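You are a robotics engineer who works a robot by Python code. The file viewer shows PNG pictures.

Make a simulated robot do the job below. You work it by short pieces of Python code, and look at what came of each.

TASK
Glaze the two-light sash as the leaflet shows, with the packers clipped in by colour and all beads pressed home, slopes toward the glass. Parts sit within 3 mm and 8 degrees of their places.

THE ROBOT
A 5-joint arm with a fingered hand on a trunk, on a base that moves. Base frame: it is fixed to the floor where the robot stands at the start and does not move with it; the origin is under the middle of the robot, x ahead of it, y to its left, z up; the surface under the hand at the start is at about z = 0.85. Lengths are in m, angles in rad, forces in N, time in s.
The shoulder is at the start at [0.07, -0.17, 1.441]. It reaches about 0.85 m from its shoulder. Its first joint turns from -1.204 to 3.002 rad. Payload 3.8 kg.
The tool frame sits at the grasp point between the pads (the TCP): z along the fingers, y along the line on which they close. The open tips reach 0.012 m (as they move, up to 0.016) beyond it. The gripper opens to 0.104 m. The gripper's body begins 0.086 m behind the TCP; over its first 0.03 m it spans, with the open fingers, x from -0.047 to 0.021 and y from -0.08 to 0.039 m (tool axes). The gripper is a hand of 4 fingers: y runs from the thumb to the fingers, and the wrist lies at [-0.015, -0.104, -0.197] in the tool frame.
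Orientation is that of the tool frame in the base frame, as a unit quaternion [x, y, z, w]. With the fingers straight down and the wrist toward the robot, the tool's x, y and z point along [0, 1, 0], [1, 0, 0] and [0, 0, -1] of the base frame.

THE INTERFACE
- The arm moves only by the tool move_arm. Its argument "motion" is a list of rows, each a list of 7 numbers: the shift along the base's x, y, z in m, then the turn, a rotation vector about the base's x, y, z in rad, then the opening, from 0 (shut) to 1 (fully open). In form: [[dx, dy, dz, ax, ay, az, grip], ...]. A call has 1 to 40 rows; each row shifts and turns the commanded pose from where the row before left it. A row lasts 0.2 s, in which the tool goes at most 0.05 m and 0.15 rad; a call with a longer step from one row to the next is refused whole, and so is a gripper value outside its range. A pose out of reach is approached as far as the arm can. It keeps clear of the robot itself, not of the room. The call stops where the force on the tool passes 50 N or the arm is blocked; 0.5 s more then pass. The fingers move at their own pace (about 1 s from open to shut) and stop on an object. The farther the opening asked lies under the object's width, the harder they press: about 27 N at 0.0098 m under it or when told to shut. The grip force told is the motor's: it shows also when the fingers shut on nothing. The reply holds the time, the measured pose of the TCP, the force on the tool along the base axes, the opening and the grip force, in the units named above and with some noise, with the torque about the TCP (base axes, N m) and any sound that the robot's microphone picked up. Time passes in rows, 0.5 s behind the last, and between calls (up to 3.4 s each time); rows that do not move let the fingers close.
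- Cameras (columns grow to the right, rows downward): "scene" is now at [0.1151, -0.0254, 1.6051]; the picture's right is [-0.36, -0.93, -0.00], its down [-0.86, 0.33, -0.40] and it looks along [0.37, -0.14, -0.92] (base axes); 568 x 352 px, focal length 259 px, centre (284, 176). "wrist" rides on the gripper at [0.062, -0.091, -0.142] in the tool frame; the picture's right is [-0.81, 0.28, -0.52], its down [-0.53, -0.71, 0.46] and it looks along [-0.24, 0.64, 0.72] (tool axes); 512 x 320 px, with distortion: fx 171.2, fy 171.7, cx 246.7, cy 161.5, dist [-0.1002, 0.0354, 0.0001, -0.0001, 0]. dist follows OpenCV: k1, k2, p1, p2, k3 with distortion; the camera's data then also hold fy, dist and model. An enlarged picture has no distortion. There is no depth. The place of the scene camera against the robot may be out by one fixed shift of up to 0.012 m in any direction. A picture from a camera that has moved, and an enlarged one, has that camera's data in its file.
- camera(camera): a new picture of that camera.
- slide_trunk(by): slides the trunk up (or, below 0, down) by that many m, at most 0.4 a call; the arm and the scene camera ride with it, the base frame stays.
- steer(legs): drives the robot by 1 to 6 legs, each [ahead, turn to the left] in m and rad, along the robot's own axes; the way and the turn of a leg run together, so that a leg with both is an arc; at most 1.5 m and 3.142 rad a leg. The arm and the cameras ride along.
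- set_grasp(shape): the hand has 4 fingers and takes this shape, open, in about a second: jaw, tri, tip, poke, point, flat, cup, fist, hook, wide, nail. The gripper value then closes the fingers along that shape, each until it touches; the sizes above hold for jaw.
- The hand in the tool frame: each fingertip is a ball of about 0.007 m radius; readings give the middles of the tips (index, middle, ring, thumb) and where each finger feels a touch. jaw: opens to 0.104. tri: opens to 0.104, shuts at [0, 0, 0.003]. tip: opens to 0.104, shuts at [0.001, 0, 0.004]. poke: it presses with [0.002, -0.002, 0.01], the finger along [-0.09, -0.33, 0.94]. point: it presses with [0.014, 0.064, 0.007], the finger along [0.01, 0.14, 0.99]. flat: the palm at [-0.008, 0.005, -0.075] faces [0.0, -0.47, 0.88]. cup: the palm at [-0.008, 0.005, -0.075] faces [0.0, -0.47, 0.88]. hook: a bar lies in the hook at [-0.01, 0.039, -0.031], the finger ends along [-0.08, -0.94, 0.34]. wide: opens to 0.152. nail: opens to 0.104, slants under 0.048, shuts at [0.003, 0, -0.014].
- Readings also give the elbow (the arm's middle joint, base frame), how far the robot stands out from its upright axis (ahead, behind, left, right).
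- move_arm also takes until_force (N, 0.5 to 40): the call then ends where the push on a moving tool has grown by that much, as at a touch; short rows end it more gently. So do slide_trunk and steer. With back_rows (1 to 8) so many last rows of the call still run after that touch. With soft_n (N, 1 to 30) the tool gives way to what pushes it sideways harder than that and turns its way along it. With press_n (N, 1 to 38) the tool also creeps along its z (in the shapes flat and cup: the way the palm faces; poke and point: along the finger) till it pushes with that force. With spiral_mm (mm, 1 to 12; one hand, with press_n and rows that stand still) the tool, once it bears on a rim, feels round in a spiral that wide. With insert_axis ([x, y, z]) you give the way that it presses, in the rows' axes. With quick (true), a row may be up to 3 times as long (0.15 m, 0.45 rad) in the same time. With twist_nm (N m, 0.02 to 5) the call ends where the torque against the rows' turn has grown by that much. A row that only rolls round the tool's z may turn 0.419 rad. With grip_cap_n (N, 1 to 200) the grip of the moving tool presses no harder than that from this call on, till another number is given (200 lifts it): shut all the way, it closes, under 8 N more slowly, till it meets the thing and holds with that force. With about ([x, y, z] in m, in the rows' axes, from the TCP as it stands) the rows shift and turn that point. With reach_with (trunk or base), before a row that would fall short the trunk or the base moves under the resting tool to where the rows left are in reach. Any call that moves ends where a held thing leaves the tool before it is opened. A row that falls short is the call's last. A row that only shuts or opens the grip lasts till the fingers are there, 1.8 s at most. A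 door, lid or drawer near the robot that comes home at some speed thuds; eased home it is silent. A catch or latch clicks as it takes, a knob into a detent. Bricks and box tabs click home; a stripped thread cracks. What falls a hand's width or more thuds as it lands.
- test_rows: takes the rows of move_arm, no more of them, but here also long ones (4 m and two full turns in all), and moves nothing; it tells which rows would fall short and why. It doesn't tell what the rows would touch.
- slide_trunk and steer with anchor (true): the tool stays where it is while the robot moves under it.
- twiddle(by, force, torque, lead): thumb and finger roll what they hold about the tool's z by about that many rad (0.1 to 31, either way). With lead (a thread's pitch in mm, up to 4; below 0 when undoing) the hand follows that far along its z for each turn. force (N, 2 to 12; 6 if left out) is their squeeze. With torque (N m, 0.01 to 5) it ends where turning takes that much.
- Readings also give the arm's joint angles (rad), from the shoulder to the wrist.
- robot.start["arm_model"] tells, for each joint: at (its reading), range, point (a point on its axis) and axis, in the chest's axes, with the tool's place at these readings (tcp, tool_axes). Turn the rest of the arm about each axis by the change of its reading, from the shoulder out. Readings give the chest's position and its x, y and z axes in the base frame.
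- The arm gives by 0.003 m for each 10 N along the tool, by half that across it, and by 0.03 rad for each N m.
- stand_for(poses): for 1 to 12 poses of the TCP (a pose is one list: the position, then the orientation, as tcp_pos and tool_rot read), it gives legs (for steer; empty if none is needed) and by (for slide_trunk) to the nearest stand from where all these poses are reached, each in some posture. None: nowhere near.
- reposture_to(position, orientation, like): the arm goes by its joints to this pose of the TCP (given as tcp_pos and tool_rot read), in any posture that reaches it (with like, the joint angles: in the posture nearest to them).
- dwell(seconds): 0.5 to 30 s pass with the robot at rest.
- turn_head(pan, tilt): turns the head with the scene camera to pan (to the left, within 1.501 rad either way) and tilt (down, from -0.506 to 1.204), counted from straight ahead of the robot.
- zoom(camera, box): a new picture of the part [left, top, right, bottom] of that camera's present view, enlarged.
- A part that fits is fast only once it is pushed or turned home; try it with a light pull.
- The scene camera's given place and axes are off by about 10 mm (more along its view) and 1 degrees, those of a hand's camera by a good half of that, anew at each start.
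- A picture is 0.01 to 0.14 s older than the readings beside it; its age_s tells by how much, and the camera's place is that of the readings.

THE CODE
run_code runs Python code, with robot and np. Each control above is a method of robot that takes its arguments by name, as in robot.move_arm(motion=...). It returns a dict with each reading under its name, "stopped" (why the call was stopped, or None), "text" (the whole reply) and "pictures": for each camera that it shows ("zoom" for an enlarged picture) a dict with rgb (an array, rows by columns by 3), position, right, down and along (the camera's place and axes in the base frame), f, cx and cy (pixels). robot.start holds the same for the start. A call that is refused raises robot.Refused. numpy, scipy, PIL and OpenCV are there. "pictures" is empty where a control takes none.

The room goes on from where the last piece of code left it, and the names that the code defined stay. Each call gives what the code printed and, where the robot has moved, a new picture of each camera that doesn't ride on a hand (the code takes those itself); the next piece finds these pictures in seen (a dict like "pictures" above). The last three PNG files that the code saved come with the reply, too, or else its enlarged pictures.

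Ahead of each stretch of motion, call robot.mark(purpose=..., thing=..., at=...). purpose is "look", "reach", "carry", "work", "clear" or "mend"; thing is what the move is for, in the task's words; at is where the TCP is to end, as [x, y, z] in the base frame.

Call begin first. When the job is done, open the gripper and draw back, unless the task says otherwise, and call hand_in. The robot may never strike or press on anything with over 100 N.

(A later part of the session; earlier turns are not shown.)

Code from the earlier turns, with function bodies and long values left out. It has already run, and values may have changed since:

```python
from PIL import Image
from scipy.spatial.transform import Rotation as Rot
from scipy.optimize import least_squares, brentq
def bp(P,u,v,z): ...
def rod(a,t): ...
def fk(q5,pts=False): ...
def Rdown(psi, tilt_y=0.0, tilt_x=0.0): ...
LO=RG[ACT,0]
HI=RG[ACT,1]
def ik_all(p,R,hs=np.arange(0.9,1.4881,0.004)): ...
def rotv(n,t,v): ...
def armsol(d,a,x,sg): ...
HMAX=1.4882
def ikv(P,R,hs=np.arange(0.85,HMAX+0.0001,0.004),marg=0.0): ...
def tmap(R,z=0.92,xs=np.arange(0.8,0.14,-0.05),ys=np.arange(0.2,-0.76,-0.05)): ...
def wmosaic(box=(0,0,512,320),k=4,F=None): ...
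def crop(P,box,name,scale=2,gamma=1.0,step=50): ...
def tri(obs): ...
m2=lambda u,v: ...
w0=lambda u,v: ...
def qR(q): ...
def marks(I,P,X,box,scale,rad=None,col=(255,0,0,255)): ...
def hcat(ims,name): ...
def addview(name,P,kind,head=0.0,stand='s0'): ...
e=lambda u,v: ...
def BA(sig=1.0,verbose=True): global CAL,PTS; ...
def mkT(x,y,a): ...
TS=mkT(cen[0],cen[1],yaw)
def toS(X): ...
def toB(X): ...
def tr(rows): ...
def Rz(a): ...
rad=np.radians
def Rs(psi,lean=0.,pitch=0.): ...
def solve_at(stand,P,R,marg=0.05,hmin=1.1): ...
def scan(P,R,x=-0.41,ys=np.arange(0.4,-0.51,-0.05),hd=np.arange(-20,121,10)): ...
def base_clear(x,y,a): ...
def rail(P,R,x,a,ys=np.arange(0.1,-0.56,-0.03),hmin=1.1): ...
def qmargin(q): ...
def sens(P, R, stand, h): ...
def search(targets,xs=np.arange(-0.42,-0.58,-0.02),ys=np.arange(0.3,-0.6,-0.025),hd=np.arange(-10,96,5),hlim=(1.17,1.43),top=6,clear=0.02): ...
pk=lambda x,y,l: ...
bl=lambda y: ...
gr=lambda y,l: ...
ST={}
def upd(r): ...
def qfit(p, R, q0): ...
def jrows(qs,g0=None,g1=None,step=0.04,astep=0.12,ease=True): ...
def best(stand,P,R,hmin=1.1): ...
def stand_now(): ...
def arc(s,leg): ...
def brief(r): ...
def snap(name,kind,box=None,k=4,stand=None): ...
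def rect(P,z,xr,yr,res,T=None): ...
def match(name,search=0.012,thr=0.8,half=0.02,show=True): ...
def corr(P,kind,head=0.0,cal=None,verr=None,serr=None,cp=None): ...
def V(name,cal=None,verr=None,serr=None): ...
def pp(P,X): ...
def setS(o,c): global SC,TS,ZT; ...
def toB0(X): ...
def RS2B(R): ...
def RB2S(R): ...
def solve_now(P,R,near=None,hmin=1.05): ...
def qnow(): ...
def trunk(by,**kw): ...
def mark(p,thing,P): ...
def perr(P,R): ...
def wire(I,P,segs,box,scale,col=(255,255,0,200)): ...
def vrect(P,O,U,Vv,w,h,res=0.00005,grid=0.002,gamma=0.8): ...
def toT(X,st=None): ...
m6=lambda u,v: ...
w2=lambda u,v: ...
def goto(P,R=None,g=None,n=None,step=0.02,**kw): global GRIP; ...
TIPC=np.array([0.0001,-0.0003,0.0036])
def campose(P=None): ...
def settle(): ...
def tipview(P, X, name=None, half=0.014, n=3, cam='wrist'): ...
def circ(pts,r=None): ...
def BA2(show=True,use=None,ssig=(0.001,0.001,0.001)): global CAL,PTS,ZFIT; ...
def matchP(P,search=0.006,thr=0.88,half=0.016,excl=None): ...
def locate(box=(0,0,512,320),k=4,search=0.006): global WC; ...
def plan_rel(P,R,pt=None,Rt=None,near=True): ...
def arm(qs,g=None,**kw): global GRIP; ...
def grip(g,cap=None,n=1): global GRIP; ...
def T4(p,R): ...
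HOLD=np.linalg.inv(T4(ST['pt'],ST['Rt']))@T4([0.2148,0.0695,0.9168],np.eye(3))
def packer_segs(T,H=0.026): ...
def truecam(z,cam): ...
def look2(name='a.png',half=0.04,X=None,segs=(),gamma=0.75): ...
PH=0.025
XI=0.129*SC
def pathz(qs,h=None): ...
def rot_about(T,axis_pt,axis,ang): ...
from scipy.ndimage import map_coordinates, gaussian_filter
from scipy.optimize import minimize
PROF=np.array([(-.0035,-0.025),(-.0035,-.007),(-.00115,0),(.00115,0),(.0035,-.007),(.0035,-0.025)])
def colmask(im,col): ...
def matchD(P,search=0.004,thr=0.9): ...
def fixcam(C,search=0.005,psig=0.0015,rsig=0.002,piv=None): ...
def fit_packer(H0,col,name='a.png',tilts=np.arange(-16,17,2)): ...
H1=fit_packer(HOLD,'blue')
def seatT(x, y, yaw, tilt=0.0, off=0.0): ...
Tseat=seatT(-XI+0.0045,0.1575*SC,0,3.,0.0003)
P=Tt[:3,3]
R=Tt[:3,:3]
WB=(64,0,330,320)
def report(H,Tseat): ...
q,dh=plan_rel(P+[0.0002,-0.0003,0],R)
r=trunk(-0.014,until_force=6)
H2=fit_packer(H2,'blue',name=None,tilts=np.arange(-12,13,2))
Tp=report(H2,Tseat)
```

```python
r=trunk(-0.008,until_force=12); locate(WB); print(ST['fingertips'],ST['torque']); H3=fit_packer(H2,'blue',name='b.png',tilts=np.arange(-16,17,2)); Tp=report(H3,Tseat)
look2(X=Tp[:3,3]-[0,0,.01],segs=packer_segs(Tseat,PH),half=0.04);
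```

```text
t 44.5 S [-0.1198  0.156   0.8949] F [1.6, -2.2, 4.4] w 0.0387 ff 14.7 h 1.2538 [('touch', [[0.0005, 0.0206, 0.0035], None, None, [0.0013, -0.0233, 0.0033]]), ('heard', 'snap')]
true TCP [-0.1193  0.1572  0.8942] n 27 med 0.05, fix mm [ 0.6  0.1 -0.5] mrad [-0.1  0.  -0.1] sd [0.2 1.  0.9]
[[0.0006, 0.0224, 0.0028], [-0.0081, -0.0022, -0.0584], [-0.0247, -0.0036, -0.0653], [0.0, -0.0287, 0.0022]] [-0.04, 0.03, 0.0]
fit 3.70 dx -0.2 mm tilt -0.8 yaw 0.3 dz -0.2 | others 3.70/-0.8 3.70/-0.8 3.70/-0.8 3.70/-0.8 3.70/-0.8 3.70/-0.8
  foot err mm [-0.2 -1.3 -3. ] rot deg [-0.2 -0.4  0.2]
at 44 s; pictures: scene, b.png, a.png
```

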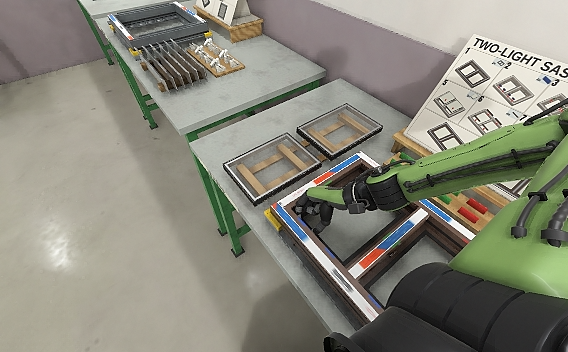

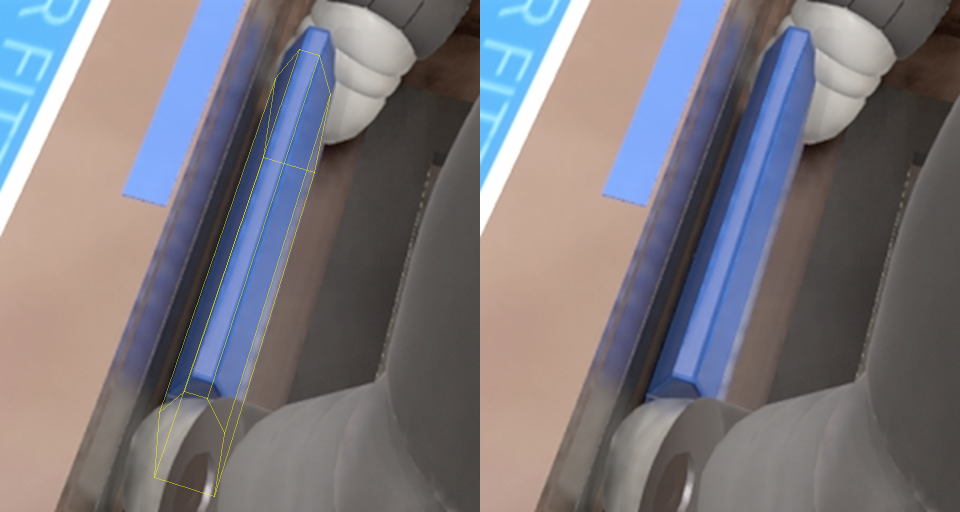

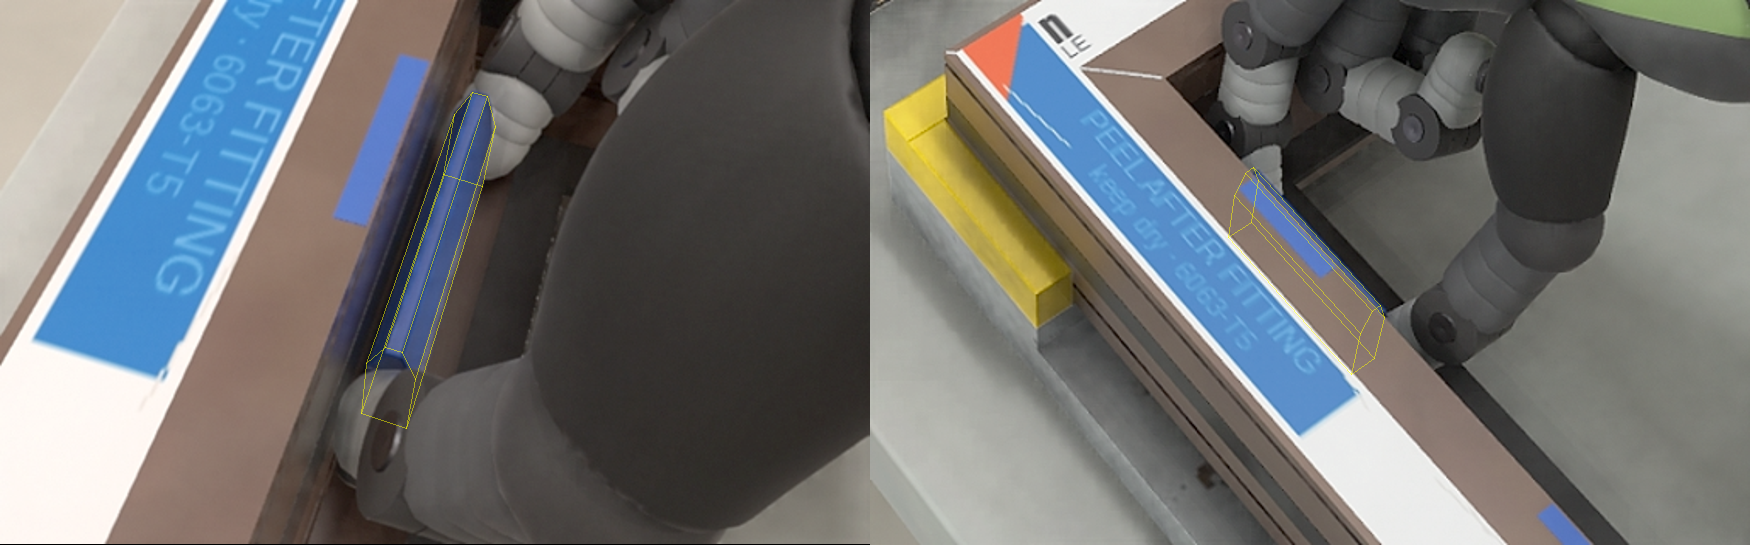

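```python
def cartq(q1,q0=None,arch=0.0,n=14,zmin=None):
    """joint path from q0 to q1 with the TCP on a straight (slightly arched) line"""
    q0=ST['q'] if q0 is None else q0; p0=fk(q0)[0]; p1=fk(q1)[0]; out=[]; q=q0
    for s in np.linspace(0,1,n+1)[1:-1]:
        p=p0+(p1-p0)*s+[0,0,arch*np.sin(np.pi*s)]; ql=q0+(q1-q0)*s
        q=least_squares(lambda q:np.r_[(fk(q)[0]-p)*60,(q-ql)*[1,1,1,1.5,1.5]],np.clip(ql,LO+0.031,HI-0.031),bounds=(LO+0.03,HI-0.03)).x; out.append(q)
    return out+[q1]
def tipsmin(qs):
    _,QQ=jrows([ST['q']]+list(qs),step=0.02,ease=False); z=[]
    for q in QQ:
        p,R=fk(q); pts=p+np.array([[0,.04,.012],[0,-.04,.012],[-.04,.035,-.015],[-.04,-.02,-.015],[.062,-.091,-.12]])@R.T; z.append((pts@ST['cR'].T)[:,2].min()+ST['cp'][2])
    return min(z)
def transfer(P,R,hover,lift,g=None,zmin=0.928,arch=0.008,near=False):
    """lift by trunk, arm across, trunk down to the hover over (P,R)"""
    q,dh=plan_rel(P,R,near=near); up=max(lift,dh+hover); h1=ST['cp'][2]+dh
    assert ST['cp'][2]+up<HMAX
    if abs(up)>0.002: trunk(up)
    qs=cartq(q,arch=arch); zm=tipsmin(qs); print('  path: lowest tip %.3f'%zm,'q',q); assert zm>zmin
    arm(qs,g=g)
    d=h1+hover-ST['cp'][2]
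    if abs(d)>0.004: trunk(d)
mark('clear','blue packer',P+[0,0,0.05])
r=grip(0.47)
R=Rs(90,20); PB=np.array([0.2148+0.0445+0.003,0.0695,0.9085]); P=PB-R@TIPC
q,dh=plan_rel(P,R,near=False); print(q,dh,ST['cp'][2]+dh)
r=trunk(0.05,until_force=8); ST['pt']=ST['pt']+[0,0,0.05]
look2(X=Tseat[:3,3],segs=packer_segs(Tseat,PH),half=0.04);
```

```text
t 46.4 S [-0.1198  0.1566  0.8935] F [0.0, -0.8, -0.5] w 0.0472 ff 0.1 h 1.2543 [('mean force', [-0.25, -0.49, 0.61]), ('touch', [[0.0034, 0.0477, -0.0261], None, None, None]), ("joints allow a turn about the tool's z of", [0.175, 0.0])]
  tips [-0.0003, 0.0287, 0.004] [0.0, -0.0321, 0.0035]
[-0.8913  1.6624  0.7011  1.2161  1.7947] -0.04743821215048727 1.2068617878495127
t 50.0 S [-0.1206  0.1577  0.9448] F [0.3, -1.1, 0.6] w 0.0495 ff 0.3 h 1.3046
at 50 s; pictures: scene, a.png
```

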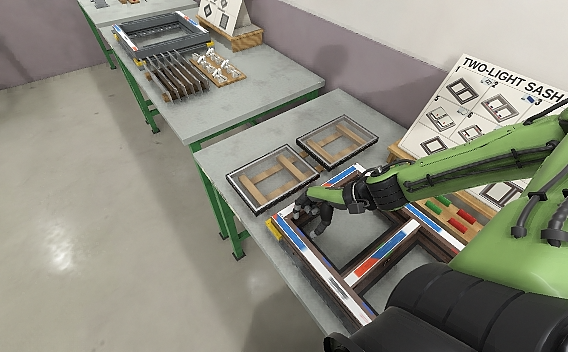

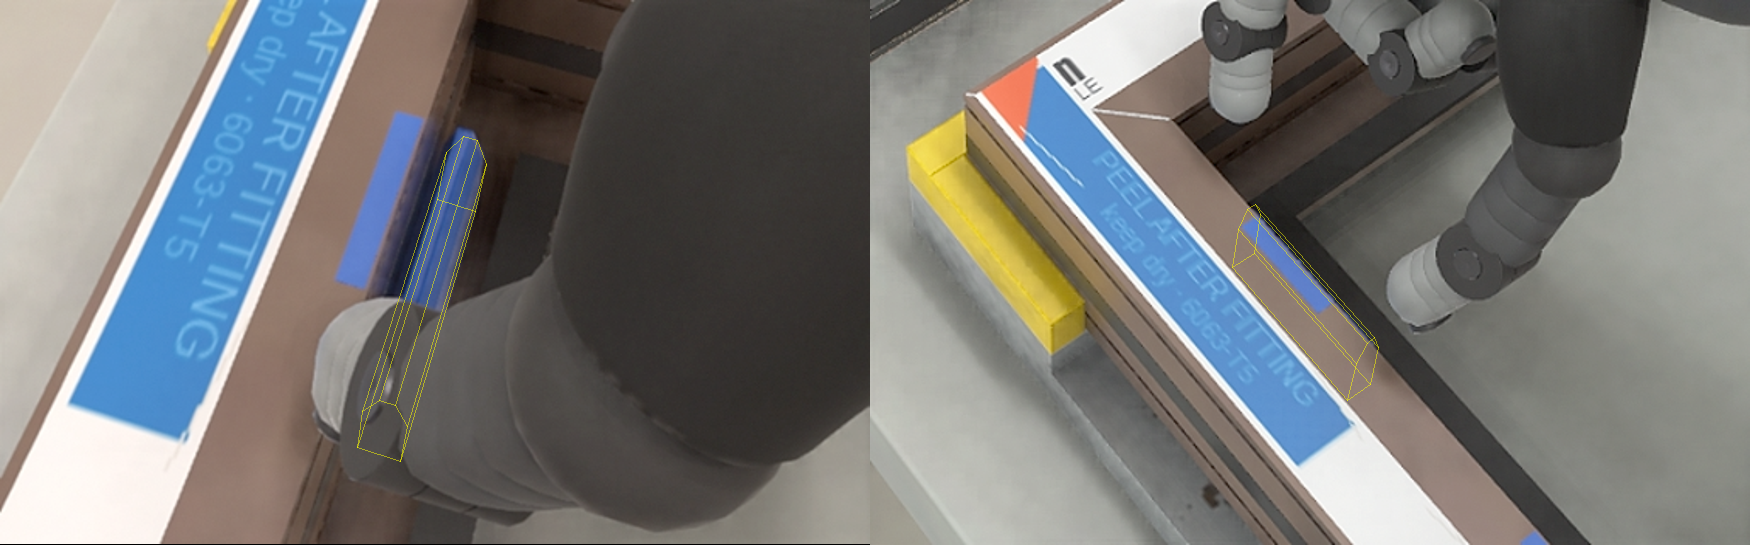

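```python
a=toS(tri([(V('M5'),(689,347)),(V('M2'),e(914,333)),(V('M3'),e(323,541))])[0]); b=toS(tri([(V('M5'),(910,38)),(V('M2'),e(954,5)),(V('M3'),e(106,248))])[0]); print(a,b)
print('shelf',toS(tri([(V('M5'),(653,347)),(V('M2'),e(895,344)),(V('M3'),e(306,556))])[0]))
nb=np.array([-(b-a)[2],0,(b-a)[0]]); nb/=np.linalg.norm(nb); LEAF=(a,nb)
for nm,pt,r_ in (('ring',[-.04,.03,-.03],.008),('palm',[-.047,0,-.1],0),('palm2',[-.047,-.05,-.129],0),('wrist',[-.015,-.104,-.197],.05),('cuff',[-.015,-.06,-.14],.04)):
    print(nm,round((P+R@np.array(pt)-a)@nb-r_,3))
Image.new('RGB',(8,8)).save('a.png')
```

```text
[0.3511 0.2138 0.8907] [0.4768 0.2068 1.1813]
shelf [0.3293 0.2308 0.8951]
ring 0.042
palm 0.048
palm2 0.049
wrist 0.035
cuff 0.042
at 50 s; pictures: a.png
```

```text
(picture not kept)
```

```python
RACKY={1:0.139,2:0.0695,3:0.0,4:-0.0695,5:-0.139}; RACKX={'n':0.2148,'f':0.2593}; ZP=0.9168
def graspP(Tr,lean):
    R=Rs(90,lean); return Tr[:3,3]+[0.003*np.sign(lean),0,-0.0083]-R@TIPC,R
def Ttrue(): return T4(ST['pt'],ST['Rt'])
def assume():
    # carry the last fix along with the reported pose
    settle(); x=ST['fix']; ST['pt']=toS(ST['p']+x[:3]); ST['Rt']=RB2S(Rot.from_rotvec(x[3:]).as_matrix()@ST['R'])
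def hover_pick(row,colm,lean,col,lift=0.0):
    global TR,P,R
    TR=T4([RACKX[row],RACKY[colm],ZP],np.eye(3)); P,R=graspP(TR,lean)
    mark('reach',col+' packer',P); assume()
    transfer(P,R,0.02,lift,g=0.55,zmin=0.921); locate((0,0,360,320))
    H=np.linalg.inv(Ttrue())@TR; ST.pop('touch',None); Tf=Ttrue()@fit_packer(H,col,name='b.png',tilts=np.arange(-4,5,2)); print('  packer at',Tf[:3,3],'hand err',ST['pt']-P)
    look2(X=TR[:3,3],segs=packer_segs(TR,PH),half=0.04); return Tf
Tf=hover_pick('f',2,20,'blue')
```

```text
path: lowest tip 0.934 q [-0.8907  1.6618  0.6989  1.2159  1.7947]
t 53.0 S [0.2636 0.0703 1.01  ] F [0.2, -0.2, 0.0] w 0.0551 ff 0.1 h 1.3048 [("joints allow a turn about the tool's z of", [0.0, 0.0])]
t 54.5 S [0.2634 0.0694 0.9336] F [0.3, -0.1, 0.7] w 0.0551 ff 0.0 h 1.2283 
true TCP [0.2631 0.0703 0.9335] n 134 med 0.06, fix mm [0.4 0.4 0.8] mrad [-0.5 -0.2 -0.5] sd [0.3 0.3 0.4]
fit 4.87 dx -0.2 mm tilt -2.8 yaw -0.1 dz -0.0 | others 4.85/-2.8 4.85/-2.9 4.87/-2.9 4.85/-2.9 4.85/-2.9 4.87/-2.8
  packer at [0.2587 0.0695 0.9168] hand err [-0.0005  0.0005  0.0216]
at 54 s; pictures: scene, b.png, a.png
```

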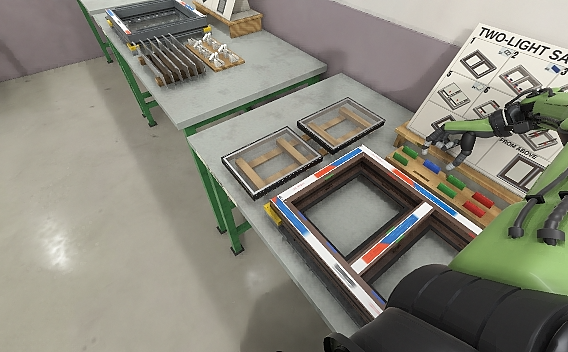

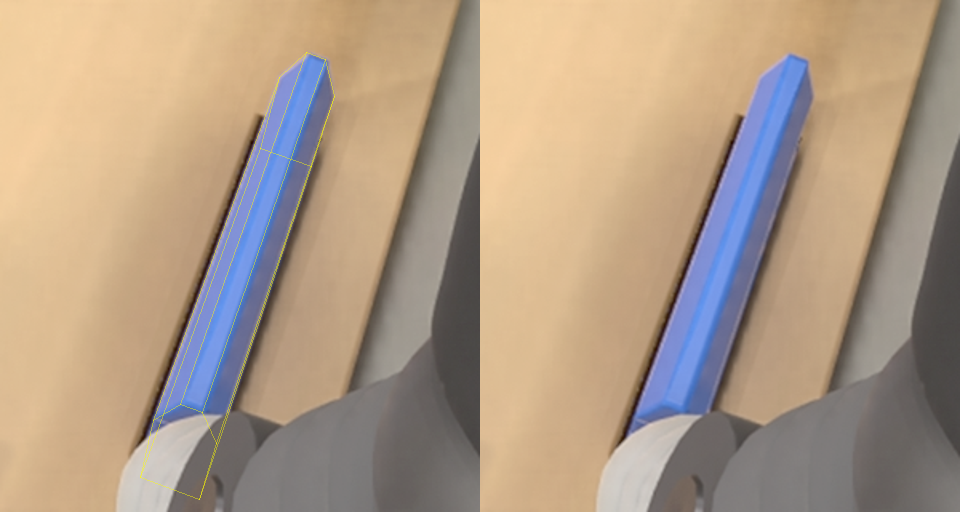

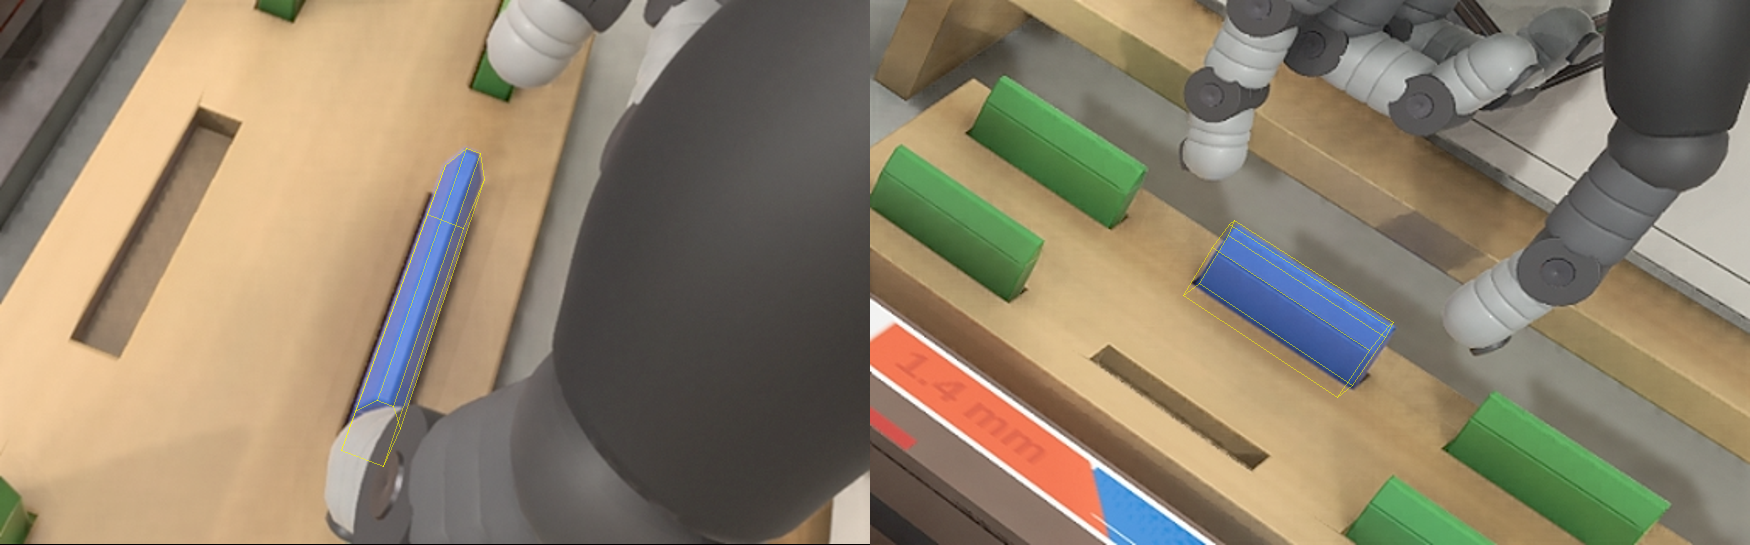

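```python
def grasp(col,xp=None,tol=(0.0007,0.0018)):
    global HOLD,P,R,TR
    if xp is not None: P=P+[xp-TR[0,3],0,0]; TR[0,3]=xp
    er=ST['pt']-P; dh=-er[2]
    if abs(er[0])>tol[0] or abs(er[1])>tol[1]:
        q,dh=plan_rel(P,R); arm([q])
    trunk(dh,until_force=4); locate((0,0,360,320)); print('  at grasp: err',ST['pt']-P)
    assert abs(ST['pt'][0]-P[0])<0.0015 and abs(ST['pt'][2]-P[2])<0.0025
    HOLD=np.linalg.inv(Ttrue())@TR
    r=grip(0.30,cap=15); assert 0.034<r['gripper_width']<0.045
    tc=r['touch']; HOLD[1,3]=(tc[0][1]+tc[3][1])/2
def hover_seat(x,y,yaw,col,flip=False,tilt=2.0):
    global Tseat,P,R,HOLD
    # packer-local +x is the side to which the hand leans
    Tseat=seatT(x,y,yaw,tilt,0.0002)@T4([0,0,0],Rz(np.pi if flip else 0)); Tt=Tseat@np.linalg.inv(HOLD); P=Tt[:3,3]; R=Tt[:3,:3]
    mark('carry',col+' packer',P)
    transfer(P,R,0.048,0.042,zmin=0.925,arch=0.01); locate((0,0,360,320))
    H=fit_packer(HOLD,col,name='b.png',tilts=np.arange(-10,11,2)); Tp=report(HOLD,Tseat); report(H,Tseat)
    look2(X=Tp[:3,3]-[0,0,.02],segs=packer_segs(Tp,PH),half=0.04); return H
grasp('blue',0.2589)
Hf=hover_seat(-XI+0.0045,0.0615*SC,0,'blue')
```

```text
t 56.4 S [0.2637 0.0697 0.9116] F [-0.7, 0.3, -0.3] w 0.0551 ff 0.0 h 1.2063 
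true TCP [0.2634 0.0705 0.9108] n 126 med 0.06, fix mm [ 0.4 -0.5 -0.8] mrad [-0.6 -0.8 -0.3] sd [0.3 0.4 0.5]
  at grasp: err [ 0.0002  0.0007 -0.001 ]
t 57.5 S [0.2634 0.0695 0.9116] F [0.1, -1.1, 0.9] w 0.0398 ff 14.8 h 1.2065 [('mean force', [-0.21, -0.01, -0.12]), ('touch', [[0.0007, 0.0219, 0.0038], None, None, [-0.0003, -0.0226, 0.0028]]), ("joints allow a turn about the tool's z of", [0.0, 0.0])]
  tips [0.0002, 0.0257, 0.0049] [-0.0003, -0.0267, 0.0033]
t 60.1 S [0.2629 0.0688 1.0896] F [-0.6, -0.3, 0.1] w 0.0384 ff 14.9 h 1.3824 [('touch', [[0.0003, 0.0218, 0.0039], None, None, [-0.0006, -0.0226, 0.0032]])]
  path: lowest tip 0.932 q [-1.0064  1.3438  2.1658 -0.2146  1.4796]
t 63.6 S [-0.1193  0.0604  0.9442] F [0.3, 0.7, -0.5] w 0.0383 ff 14.9 h 1.3846 [('touch', [[0.0002, 0.0222, 0.0041], None, None, [-0.0014, -0.0217, 0.0028]]), ("joints allow a turn about the tool's z of", [0.0, 0.0])]
true TCP [-0.1186  0.0611  0.9441] n 73 med 0.05, fix mm [ 1.1  1.4 -0.4] mrad [-0.1 -0.2  0.4] sd [0.1 0.1 0.4]
fit 4.61 dx 0.9 mm tilt -3.3 yaw 0.2 dz 0.1 | others 4.43/-0.6 4.61/-3.3 4.61/-3.3 4.41/-0.4 4.61/-3.3 4.61/-3.3
  foot err mm [ 0.2 -0.5 47.2] rot deg [ 0.4  0.  -0.1]
  foot err mm [ 2.1  0.1 47.3] rot deg [ 0.4 -3.3  0.1]
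at 64 s; pictures: scene, b.png, a.png
```

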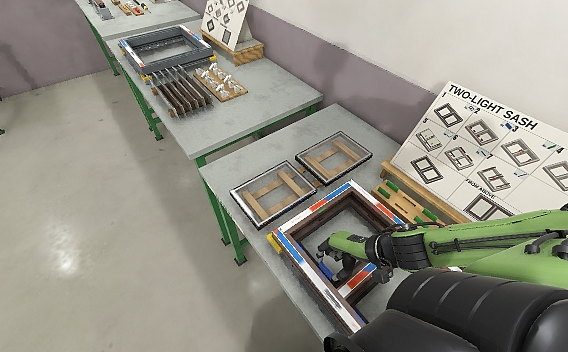

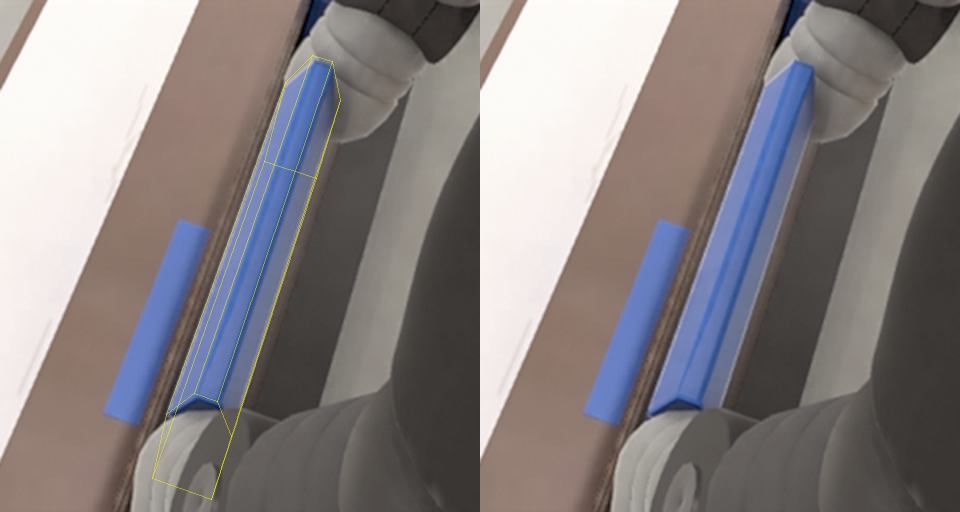

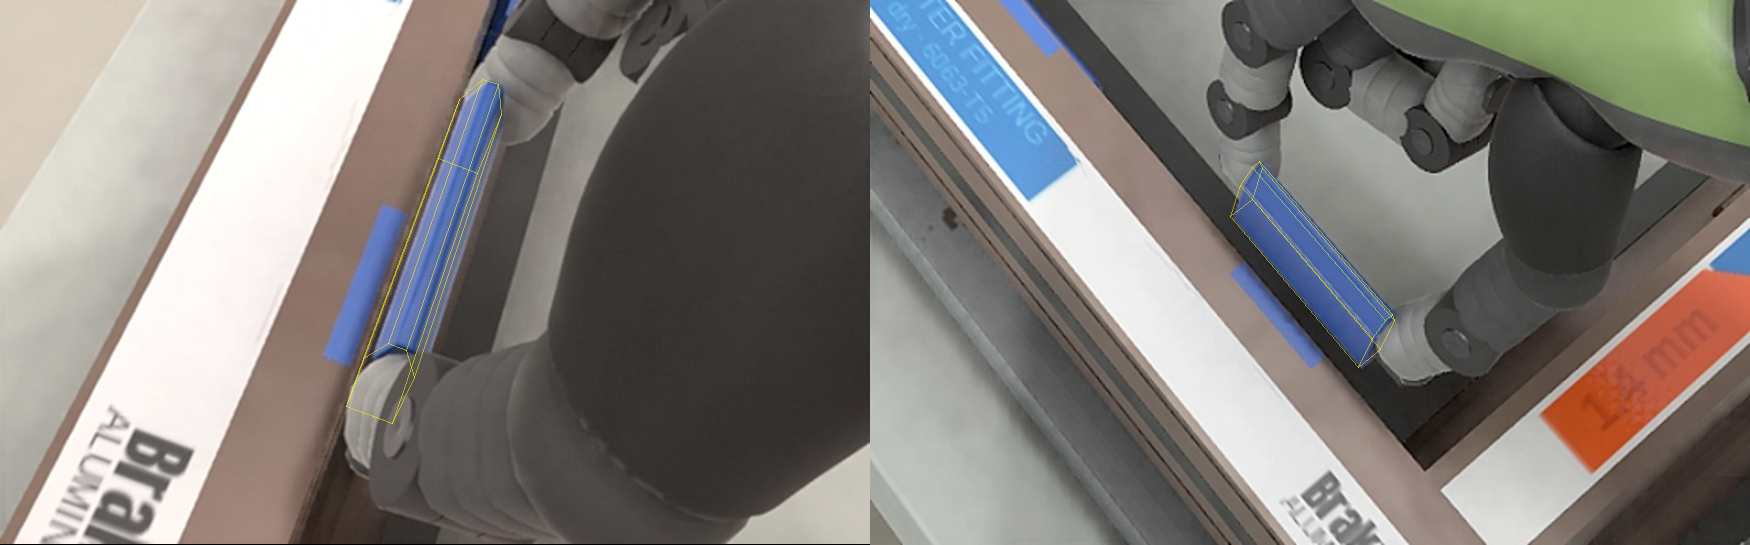

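```python
def scene_tilt(H,col,n=4):
    X=ST['p']+ST['R']@(H@[0,0,-.012,1])[:3]; z=tipview(None,X,cam='scene',half=0.03,n=n); C=corr(z,'s',ST['th']); M=colmask(z['rgb'],col); TT=TS@Ttrue()
    ys=np.linspace(-0.008,0.008,17)
    def edges(t):
        T=TT@H@T4([0,0,-.008],rod(np.array([0,1.,0]),rad(t)))@T4([0,0,.008],np.eye(3))
        return pp(C,np.stack(np.broadcast_arrays(PROF[:,0,None],ys[None],PROF[:,1,None]),-1)@T[:3,:3].T+T[:3,3])-0.5
    uv=edges(0); d=uv[2,-1]-uv[2,0]; d/=np.linalg.norm(d); nn=np.array([d[1],-d[0]]); c=uv.mean(0); s=np.arange(-45,45,0.25)
    im=z['rgb']; pr=np.stack([np.mean([map_coordinates(im[...,k],[(u+s[:,None]*nn)[:,1],(u+s[:,None]*nn)[:,0]],order=1) for u in c],0) for k in range(3)],-1)
    m=colmask(pr,col)>0.5; i0=len(s)//2
    if not m[i0]: return None
    a=i0; b=i0
    while a>0 and m[a]: a-=1
    while b<len(s)-1 and m[b]: b+=1
    g=np.linalg.norm(np.gradient(gaussian_filter(pr,(2,0)),axis=0),axis=1)
    def pk_(i):
        w=slice(max(i-10,0),i+11); gg=g[w]**3; return np.sum(s[w]*gg)/gg.sum()
    wid=pk_(b)-pk_(a); ts=np.arange(-15,15.1,0.25); W=np.array([np.ptp(edges(t).mean(1)@nn) for t in ts]); k=np.argmin(np.abs(W-wid))
    print('  scene: width %.1f px, model %.1f, per deg %.2f -> tilt %+.1f'%(wid,W[60],(W[64]-W[56])/2,ts[k])); return ts[k],abs(W[64]-W[56])/2
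scene_tilt(HOLD,'blue'); scene_tilt(Hf,'blue'); Image.new('RGB',(8,8)).save('a.png')
```

```text
scene: width 38.7 px, model 38.3, per deg 1.05 -> tilt +0.2
  scene: width 38.7 px, model 34.8, per deg 1.01 -> tilt +3.5
at 64 s; pictures: a.png
```

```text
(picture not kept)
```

```python
def fit_packer(H0,col,name='b.png',tilts=np.arange(-16,17,2),tp=None):
    settle(); z=tipview(None,ST['p']+ST['R']@(H0@[0,0,-.008,1])[:3],cam='wrist',half=0.028,n=3); C=corr(z,'w'); p,R=campose(z)
    TT=T4(p,R); im=z['rgb']; M=gaussian_filter(colmask(im,col),0.8); G=gaussian_filter(im,(0.8,0.8,0))
    ys=np.linspace(-0.012,0.016,15)*np.sign(H0[1,1])
    if tp is not None: tilts=[tp[0]-tp[1],tp[0],tp[0]+tp[1]]
    def pose(x): return H0@T4([x[0],0,x[3]],np.eye(3))@T4([0,0,-.008],Rot.from_rotvec([0,x[1],x[2]]).as_matrix())@T4([0,0,.008],np.eye(3))
    f=lambda I,u:map_coordinates(I,[u[:,1],u[:,0]],order=1,mode='nearest'); f3=lambda u:np.stack([f(G[...,k],u) for k in range(3)],-1)
    def score(x):
        T=TT@pose(x); X=np.stack(np.broadcast_arrays(PROF[:,0,None],ys[None],PROF[:,1,None]),-1)@T[:3,:3].T+T[:3,3]
        uv=pp(C,X)-0.5; d=uv[2,-1]-uv[2,0]; n=np.array([d[1],-d[0]])/np.linalg.norm(d); o=(uv-uv[2,0])@n
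        oo=[np.polyval(np.polyfit((uv[k]-uv[2,0])@d/(d@d),o[k],1),0.5) for k in range(6)]
        lo,hi=np.argmin(oo),np.argmax(oo); s=0
        for k,sg in ((lo,1),(hi,-1)):
            s+=0.5*np.mean(f(M,uv[k]+sg*6*n)-f(M,uv[k]-sg*2*n))+1.5*np.tanh(np.mean(np.linalg.norm(f3(uv[k]+1.2*n)-f3(uv[k]-1.2*n),axis=1))/90)
        for k in (2,3): s+=0.8*np.tanh(np.linalg.norm(np.mean(f3(uv[k]+1.5*n)-f3(uv[k]-1.5*n),0))/25)
        return s-0.05*(x[3]/0.001)**2-(0 if tp is None else 0.25*((np.degrees(x[1])-tp[0])/tp[1])**2)
    cand=sorted(((score([dx,rad(t),rad(yw),0]),dx,rad(t),rad(yw),0) for dx in np.arange(-0.003,0.0031,0.0003) for t in tilts for yw in (-2,-1,0,1,2)),reverse=True)[:4]
    sc=np.array([1e-3,0.05,0.02,1e-3]); rs=[minimize(lambda u:-score(u*sc),np.array(c[1:])/sc,method='Nelder-Mead',options=dict(initial_simplex=np.array(c[1:])/sc+np.r_[np.zeros((1,4)),0.3*np.eye(4)],xatol=0.01,fatol=1e-3)) for c in cand]
    b=min(rs,key=lambda r:r.fun); x=b.x*sc; Hn=pose(x)
    print('  fit %.2f dx %.1f mm tilt %.1f yaw %.1f dz %.1f'%(-b.fun,x[0]*1e3,np.degrees(x[1]),np.degrees(x[2]),x[3]*1e3))
    TSi=np.linalg.inv(TS); I=wire(crop(C,(130,0,370,320),None,1.4,0.7,0),C,packer_segs(TSi@TT@Hn,PH),(130,0),1.4,col=(255,255,0,110))
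    if name: hcat([I,crop(C,(130,0,370,320),None,1.4,0.7,0)],name)
    return Hn
def brief(r):
    ST.pop('touch',None); upd(r)
    ex=[str(r[k])[:60] for k in r if k in ('heard',) or k.startswith('out of') or (k=='stopped' and r[k])]
    print('t %.1f'%r['time_s'],np.round(toS(ST['p']),4),'F',r['contact_force'],'w %.4f ff %.0f'%(r['gripper_width'],r['finger_force']),'h %.4f'%ST['cp'][2],*ex); return r
def insert(H,col,across=0):
    global P,R,HOLD
    HOLD=H; Tt=Tseat@np.linalg.inv(H); P=Tt[:3,3]; R=Tt[:3,:3]; Tp=Ttrue()@H
    foot=(Tp@[0,0,-PH,1])[:3]-(Tseat@[0,0,-PH,1])[:3]; ang=np.degrees(Rot.from_matrix(Tp[:3,:3]@Tseat[:3,:3].T).magnitude()); dh=-foot[2]
    if abs(foot[across])>0.0005 or abs(foot[1-across])>0.001 or ang>2.5:
        q,dh=plan_rel(P,R); arm([q])
    mark('work',col+' packer',P)
    r=trunk(dh-0.003,until_force=11)
    if 'heard' not in r:
        assume(); Tp=report(H,Tseat)
        if Tp[2,3]-Tseat[2,3]<0.0045: r=trunk(-0.006,until_force=12)
    assume(); report(H,Tseat)
    return r.get('heard')
H=fit_packer(HOLD,'blue',tp=(0.2,0.8)); report(H,Tseat)
print(insert(H,'blue')); locate((0,0,360,320)); look2(X=Tseat[:3,3],segs=packer_segs(Tseat,PH),half=0.04);
```

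```text
fit 4.49 dx 0.9 mm tilt -0.0 yaw 0.3 dz 0.0
  foot err mm [ 1.1 -0.5 47.2] rot deg [0.4 0.  0.2]
t 64.3 [-0.1215  0.0598  0.9462] F [-0.4, -0.4, 0.2] w 0.0383 ff 15 h 1.3833
t 68.2 [-0.1215  0.0613  0.8987] F [0.1, -1.5, 5.1] w 0.0378 ff 15 h 1.3343 the force on the tool changed by as much as was asked; the c snap
  foot err mm [-0.7  1.6  1.1] rot deg [-0.3 -0.2  0.2]
snap
true TCP [-0.1205  0.0622  0.8973] n 69 med 0.05, fix mm [ 1.2  0.2 -1.1] mrad [0.1 0.1 0.3] sd [0.1 0.2 0.4]
at 68 s; pictures: scene, b.png, a.png
```

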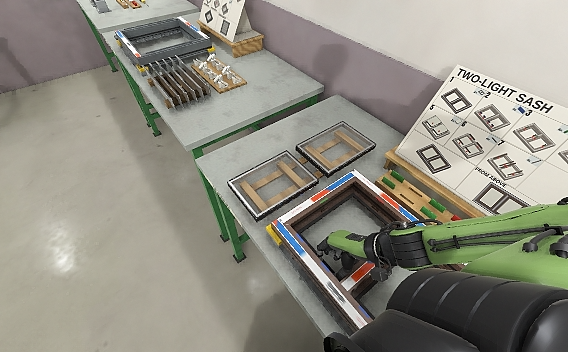

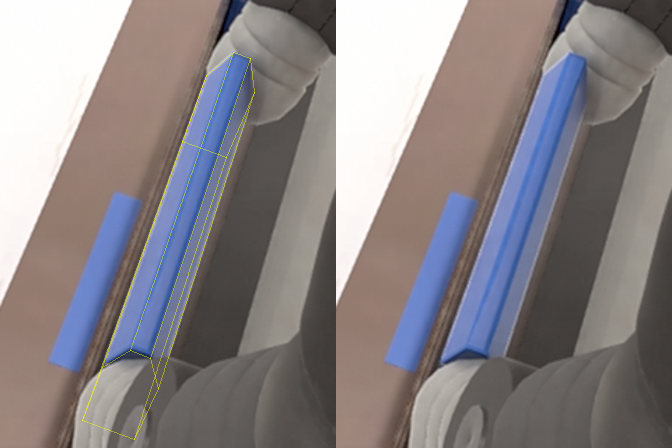

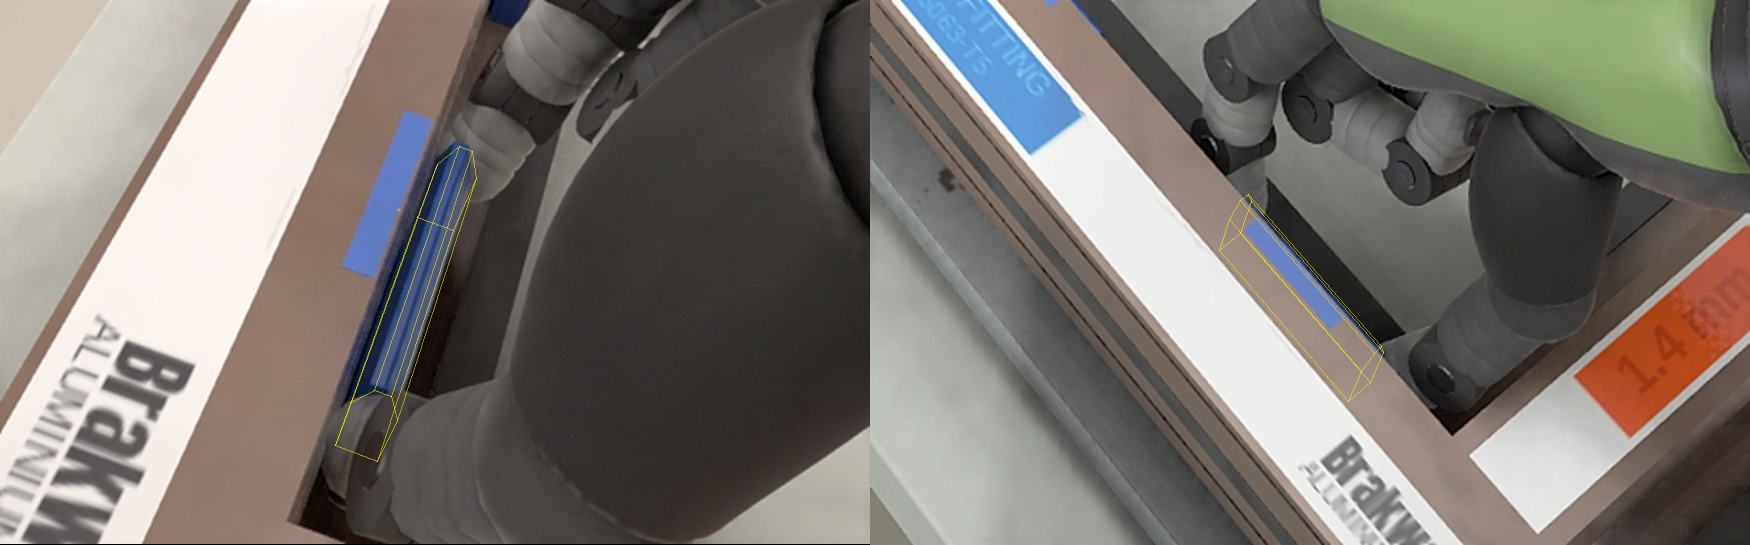

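```python
def pose_ok(stands,targets,hlim=(1.17,1.425),qmin2=0.35):
    """stands (N,3) -> margin, heights"""
    S=np.array(stands); sc=np.full(len(S),9.); H=np.zeros((len(S),len(targets))); alive=np.arange(len(S)); Q=Rot.from_rotvec(np.outer(S[:,2],[0,0,1])).as_matrix()
    for n,(Pp,Rr) in enumerate(targets):
        if not len(alive): break
        Qa=Q[alive]; s=ikv(np.einsum('nji,nj->ni',Qa,np.array(Pp)-np.c_[S[alive,:2],np.zeros(len(alive))]),np.einsum('nji,jk->nik',Qa,Rr),hs=np.arange(hlim[0],hlim[1]+1e-6,0.015),marg=0.03); keep=[]
        for i,k in zip(alive,s):
            k=[u for u in k if u[1][1]>qmin2]
            if k: h,q=max(k,key=lambda u:qmargin(u[1])); sc[i]=min(sc[i],qmargin(q)); H[i,n]=h; keep.append(i)
        alive=np.array(keep,int)
    m=np.full(len(S),-1.); m[alive]=sc[alive]; return m,H
def legs_ok(s,legs,xmax=-0.413,clear=0.02):
    for lg in legs:
        for f in (0.25,0.5,0.75,1):
            u=arc(s,(lg[0]*f,lg[1]*f))
            if u[0]>max(xmax,s[0]) or base_clear(*u)<clear or u[2]>rad(97): return None
        s=u
    return s
def find_legs(targets,two=False,top=5,ds=np.arange(-0.45,0.451,0.02),ts=rad(np.arange(-60,61,3.)),s0=None,hlim=(1.17,1.425),mcap=0.25,tol=True):
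    s0=s0 or stand_now(); L=[[(d,t)] for d in ds for t in ts]
    if two: L=[[(0,t0),(d,t)] for t0 in rad(np.arange(-40,41,8.)) for d in ds[::2] for t in ts[::2]]+[[(d,t0),(0,t)] for t0 in rad(np.arange(-40,41,8.)) for d in ds[::2] for t in ts[::2]]
    L=[(l,legs_ok(s0,l)) for l in L]; L=[(l,s) for l,s in L if s is not None]
    m,H=pose_ok([s for l,s in L],targets,hlim); I=[i for i in np.argsort(-m)[:400] if m[i]>0]
    if tol and I:
        for dlt in ([.008,0,0],[-.008,0,0],[0,.01,0],[0,-.01,0],[0,0,.02],[0,0,-.02]):
            mm,_=pose_ok([np.array(L[i][1])+dlt for i in I],targets,(hlim[0]-0.03,hlim[1]+0.02)); m[I]=np.minimum(m[I],mm+0.02)
    cost=lambda i:-min(m[i],mcap)+0.12*sum(abs(d)+0.25*abs(t) for d,t in L[i][0])+0.15*np.ptp(H[i])
    I=sorted([i for i in I if m[i]>0],key=cost)[:top]
    for i in I: print('  m %.2f legs'%m[i],[(round(float(d),3),round(float(np.degrees(t)))) for d,t in L[i][0]],'-> %.3f %.3f %.0f'%(L[i][1][0],L[i][1][1],np.degrees(L[i][1][2])),np.round(H[i],2))
    return [L[i] for i in I]
def drive(legs):
    r=brief(robot.steer(legs=[[float(d),float(t)] for d,t in legs if abs(d)+abs(t)>1e-4])); s=stand_now(); print('  stand %.3f %.3f %.1f'%(s[0],s[1],np.degrees(s[2]))); ST['fix']=np.zeros(6); return r
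def release(col,up=0.05):
    mark('clear',col,ST['pt']+[0,0,up]); grip(0.48); trunk(up)
def tg_pick(row,colm,lean): return graspP(T4([RACKX[row],RACKY[colm],ZP],np.eye(3)),lean)
def tg_seat(row,colm,lean,x,y,yaw,tilt=2.):
    Pp,Rr=tg_pick(row,colm,lean); Hh=np.linalg.inv(T4(Pp,Rr))@T4([RACKX[row],RACKY[colm],ZP],np.eye(3))
    Tt=seatT(x,y,yaw,tilt)@T4([0,0,0],Rz(np.pi if lean<0 else 0))@np.linalg.inv(Hh); return Tt[:3,3],Tt[:3,:3]
release('blue packer')
XB=-XI+0.0045
c1=find_legs([tg_pick('f',5,20),tg_seat('f',5,20,XB,-0.0615,0)])
print(); c2=find_legs([tg_pick('n',5,20),tg_seat('n',5,20,XB,-0.1575,0)],s0=c1[0][1])
print(); c2=find_legs([tg_pick('n',5,20),tg_seat('n',5,20,XB,-0.1575,0)],s0=c1[0][1],two=True)
Image.new('RGB',(8,8)).save('a.png')
```

```text
t 70.0 [-0.1213  0.0632  0.8972] F [-1.1, 3.4, -0.5] w 0.0473 ff 0 h 1.3357
  tips [0.0002, 0.031, 0.004] [-0.0006, -0.0327, 0.0027]
t 71.2 [-0.1211  0.0616  0.9477] F [-0.2, -0.7, -0.3] w 0.0502 ff 0 h 1.3848
  m 0.18 legs [(-0.09, -12)] -> -0.438 -0.272 72 [1.17 1.29]
  m 0.17 legs [(-0.07, -15)] -> -0.435 -0.252 69 [1.17 1.29]
  m 0.14 legs [(-0.07, -12)] -> -0.434 -0.252 72 [1.19 1.31]
  m 0.13 legs [(-0.05, -15)] -> -0.431 -0.233 69 [1.19 1.3 ]
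  m 0.11 legs [(-0.07, -9)] -> -0.432 -0.253 75 [1.21 1.33]

  m 0.12 legs [(-0.07, 0)] -> -0.460 -0.338 72 [1.17 1.33]
  m 0.11 legs [(-0.05, -3)] -> -0.455 -0.319 69 [1.17 1.32]
  m 0.10 legs [(-0.03, -6)] -> -0.449 -0.300 66 [1.17 1.31]
  m 0.09 legs [(-0.05, 0)] -> -0.454 -0.319 72 [1.2  1.34]
  m 0.09 legs [(-0.01, -9)] -> -0.442 -0.281 63 [1.17 1.31]

  m 0.10 legs [(-0.05, -8), (0.0, 6)] -> -0.457 -0.318 70 [1.18 1.33]
  m 0.10 legs [(0.0, -8), (-0.05, 6)] -> -0.458 -0.318 70 [1.18 1.33]
  m 0.09 legs [(0.0, 0), (-0.05, 0)] -> -0.454 -0.319 72 [1.2  1.34]
  m 0.09 legs [(-0.05, 0), (0.0, 0)] -> -0.454 -0.319 72 [1.2  1.34]
  m 0.08 legs [(-0.01, -8), (0.0, 0)] -> -0.442 -0.281 64 [1.18 1.32]
at 71 s; pictures: scene, a.png
```

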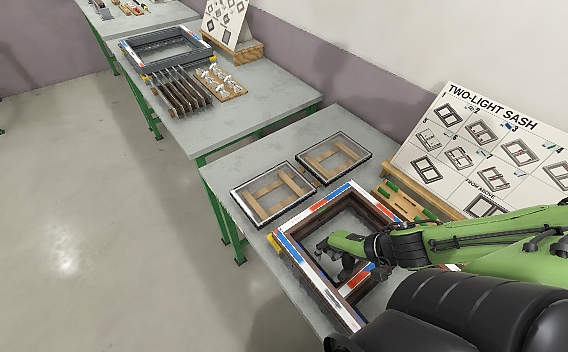

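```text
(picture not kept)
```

```python
def hover_pick(row,colm,lean,col,lift=0.0,show=True):
    global TR,P,R
    TR=T4([RACKX[row],RACKY[colm],ZP],np.eye(3)); P,R=graspP(TR,lean)
    mark('reach',col+' packer',P); assume()
    transfer(P,R,0.02,lift,g=0.55,zmin=0.921); locate((0,0,360,320))
    H=np.linalg.inv(Ttrue())@TR; Tf=Ttrue()@fit_packer(H,col,name=None,tp=(0,0.5)); print('  packer at',Tf[:3,3],'hand err',ST['pt']-P)
    if show: look2(X=TR[:3,3],segs=packer_segs(Tf,PH),half=0.04)
    return Tf
mark('reach','blue packer',tg_pick('f',5,20)[0])
drive([(-0.075,rad(-13))])
Tf=hover_pick('f',5,20,'blue')
```

```text
t 72.8 [-0.089  -0.0848  0.9462] F [0.0, -0.5, 0.2] w 0.0502 ff 0 h 1.3864
  stand -0.437 -0.258 70.8
  path: lowest tip 0.938 q [-0.9148  1.7498  0.7207  1.3318  1.6942]
t 76.0 [ 0.2639 -0.1373  1.1136] F [0.2, -0.4, 0.1] w 0.0568 ff 0 h 1.3851
t 78.6 [ 0.2635 -0.1381  0.9354] F [0.7, -0.1, 0.1] w 0.0568 ff 0 h 1.2076
true TCP [ 0.264  -0.1374  0.9339] n 238 med 0.04, fix mm [-0.7  0.2 -0.7] mrad [-1.2 -0.4 -0.5] sd [0.3 0.3 0.4]
  fit 4.55 dx -0.8 mm tilt -0.0 yaw 0.3 dz 0.4
  packer at [ 0.2585 -0.139   0.9172] hand err [0.0004 0.0013 0.0221]
at 79 s; pictures: scene, a.png
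```

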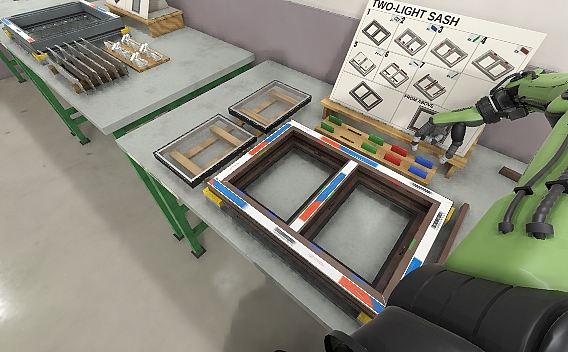

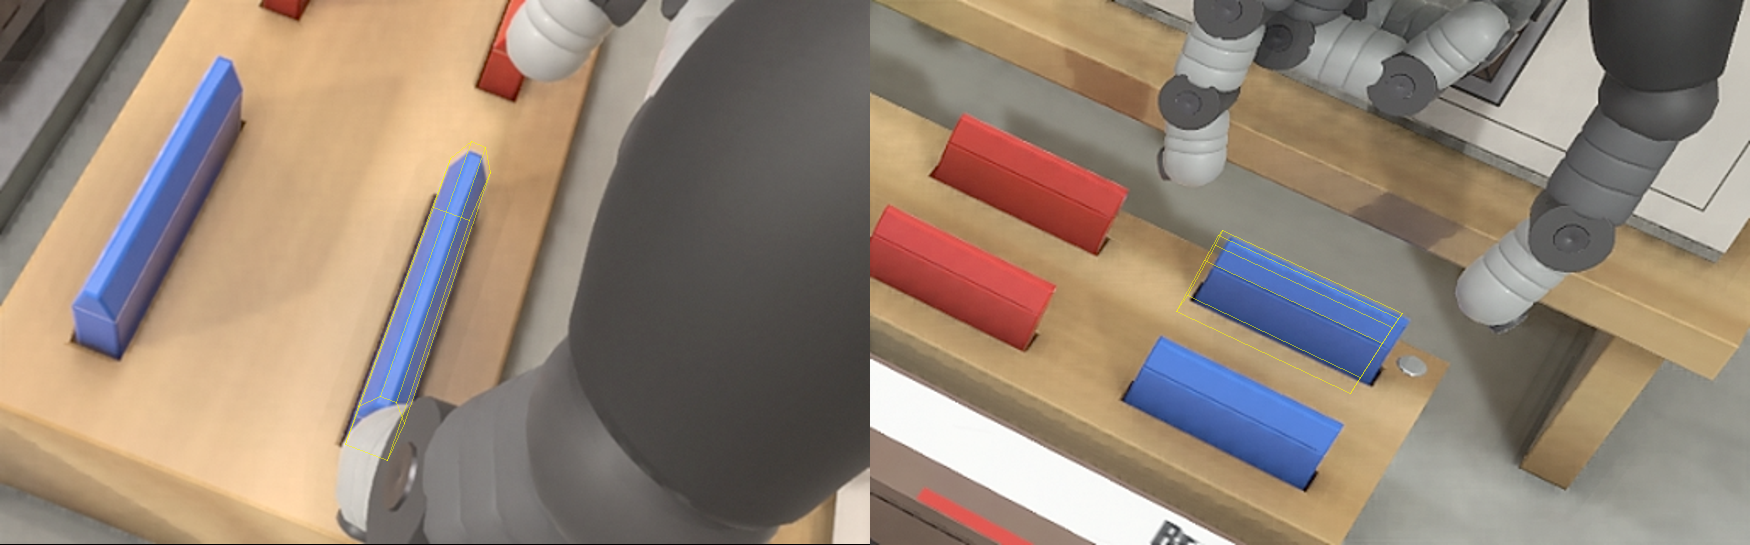

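```python
RACKY={1:0.1395,2:0.0695,3:-0.0005,4:-0.0705,5:-0.1405}; RACKX={'n':0.2147,'f':0.2588}
TR[1,3]=RACKY[5]; P,R=graspP(TR,20)
def hover_seat(x,y,yaw,col,flip=False,tilt=2.0,show=True):
    global Tseat,P,R,HOLD
    Tseat=seatT(x,y,yaw,tilt,0.0002)@T4([0,0,0],Rz(np.pi if flip else 0)); Tt=Tseat@np.linalg.inv(HOLD); P=Tt[:3,3]; R=Tt[:3,:3]
    mark('carry',col+' packer',P)
    transfer(P,R,0.048,0.042,zmin=0.925,arch=0.01); locate((0,0,360,320))
    st=scene_tilt(HOLD,col); tp=(0,1.5) if st is None or st[1]<0.3 or abs(st[0])>12 else (st[0],0.8/st[1])
    H=fit_packer(HOLD,col,name=None,tp=tp); Tp=report(H,Tseat)
    if show: look2(X=Tp[:3,3]-[0,0,.015],segs=packer_segs(Tp,PH),half=0.035)
    return H
grasp('blue',0.2586)
H=hover_seat(XB,-0.0615*SC,0,'blue')
```

```text
t 79.1 [ 0.2621 -0.1413  0.9309] F [-0.1, -0.6, 0.6] w 0.0568 ff 0 h 1.2076
t 81.0 [ 0.2629 -0.1407  0.9122] F [0.0, 0.0, -0.4] w 0.0568 ff 0 h 1.1867
true TCP [ 0.2639 -0.1397  0.9114] n 216 med 0.04, fix mm [ 0.4 -0.1 -0.5] mrad [-1.4 -0.3 -0.7] sd [0.3 0.3 0.4]
  at grasp: err [ 0.001   0.0005 -0.0005]
t 82.0 [ 0.2648 -0.1425  0.9109] F [4.8, -0.5, 2.7] w 0.0338 ff 13 h 1.1868
  tips [0.0, 0.0193, 0.0027] [-0.0015, -0.0209, 0.0023]
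Traceback (most recent call last):
  File "code64", line 13, in <module>
    grasp('blue',0.2586)
    ~~~~~^^^^^^^^^^^^^^^
  File "code59", line 11, in grasp
    r=grip(0.30,cap=15); assert 0.034<r['gripper_width']<0.045
                                ^^^^^^^^^^^^^^^^^^^^^^^^^^^^^^
AssertionError
at 82 s; pictures: scene, 833_zoom.png, 834_zoom.png, 835_zoom.png
```

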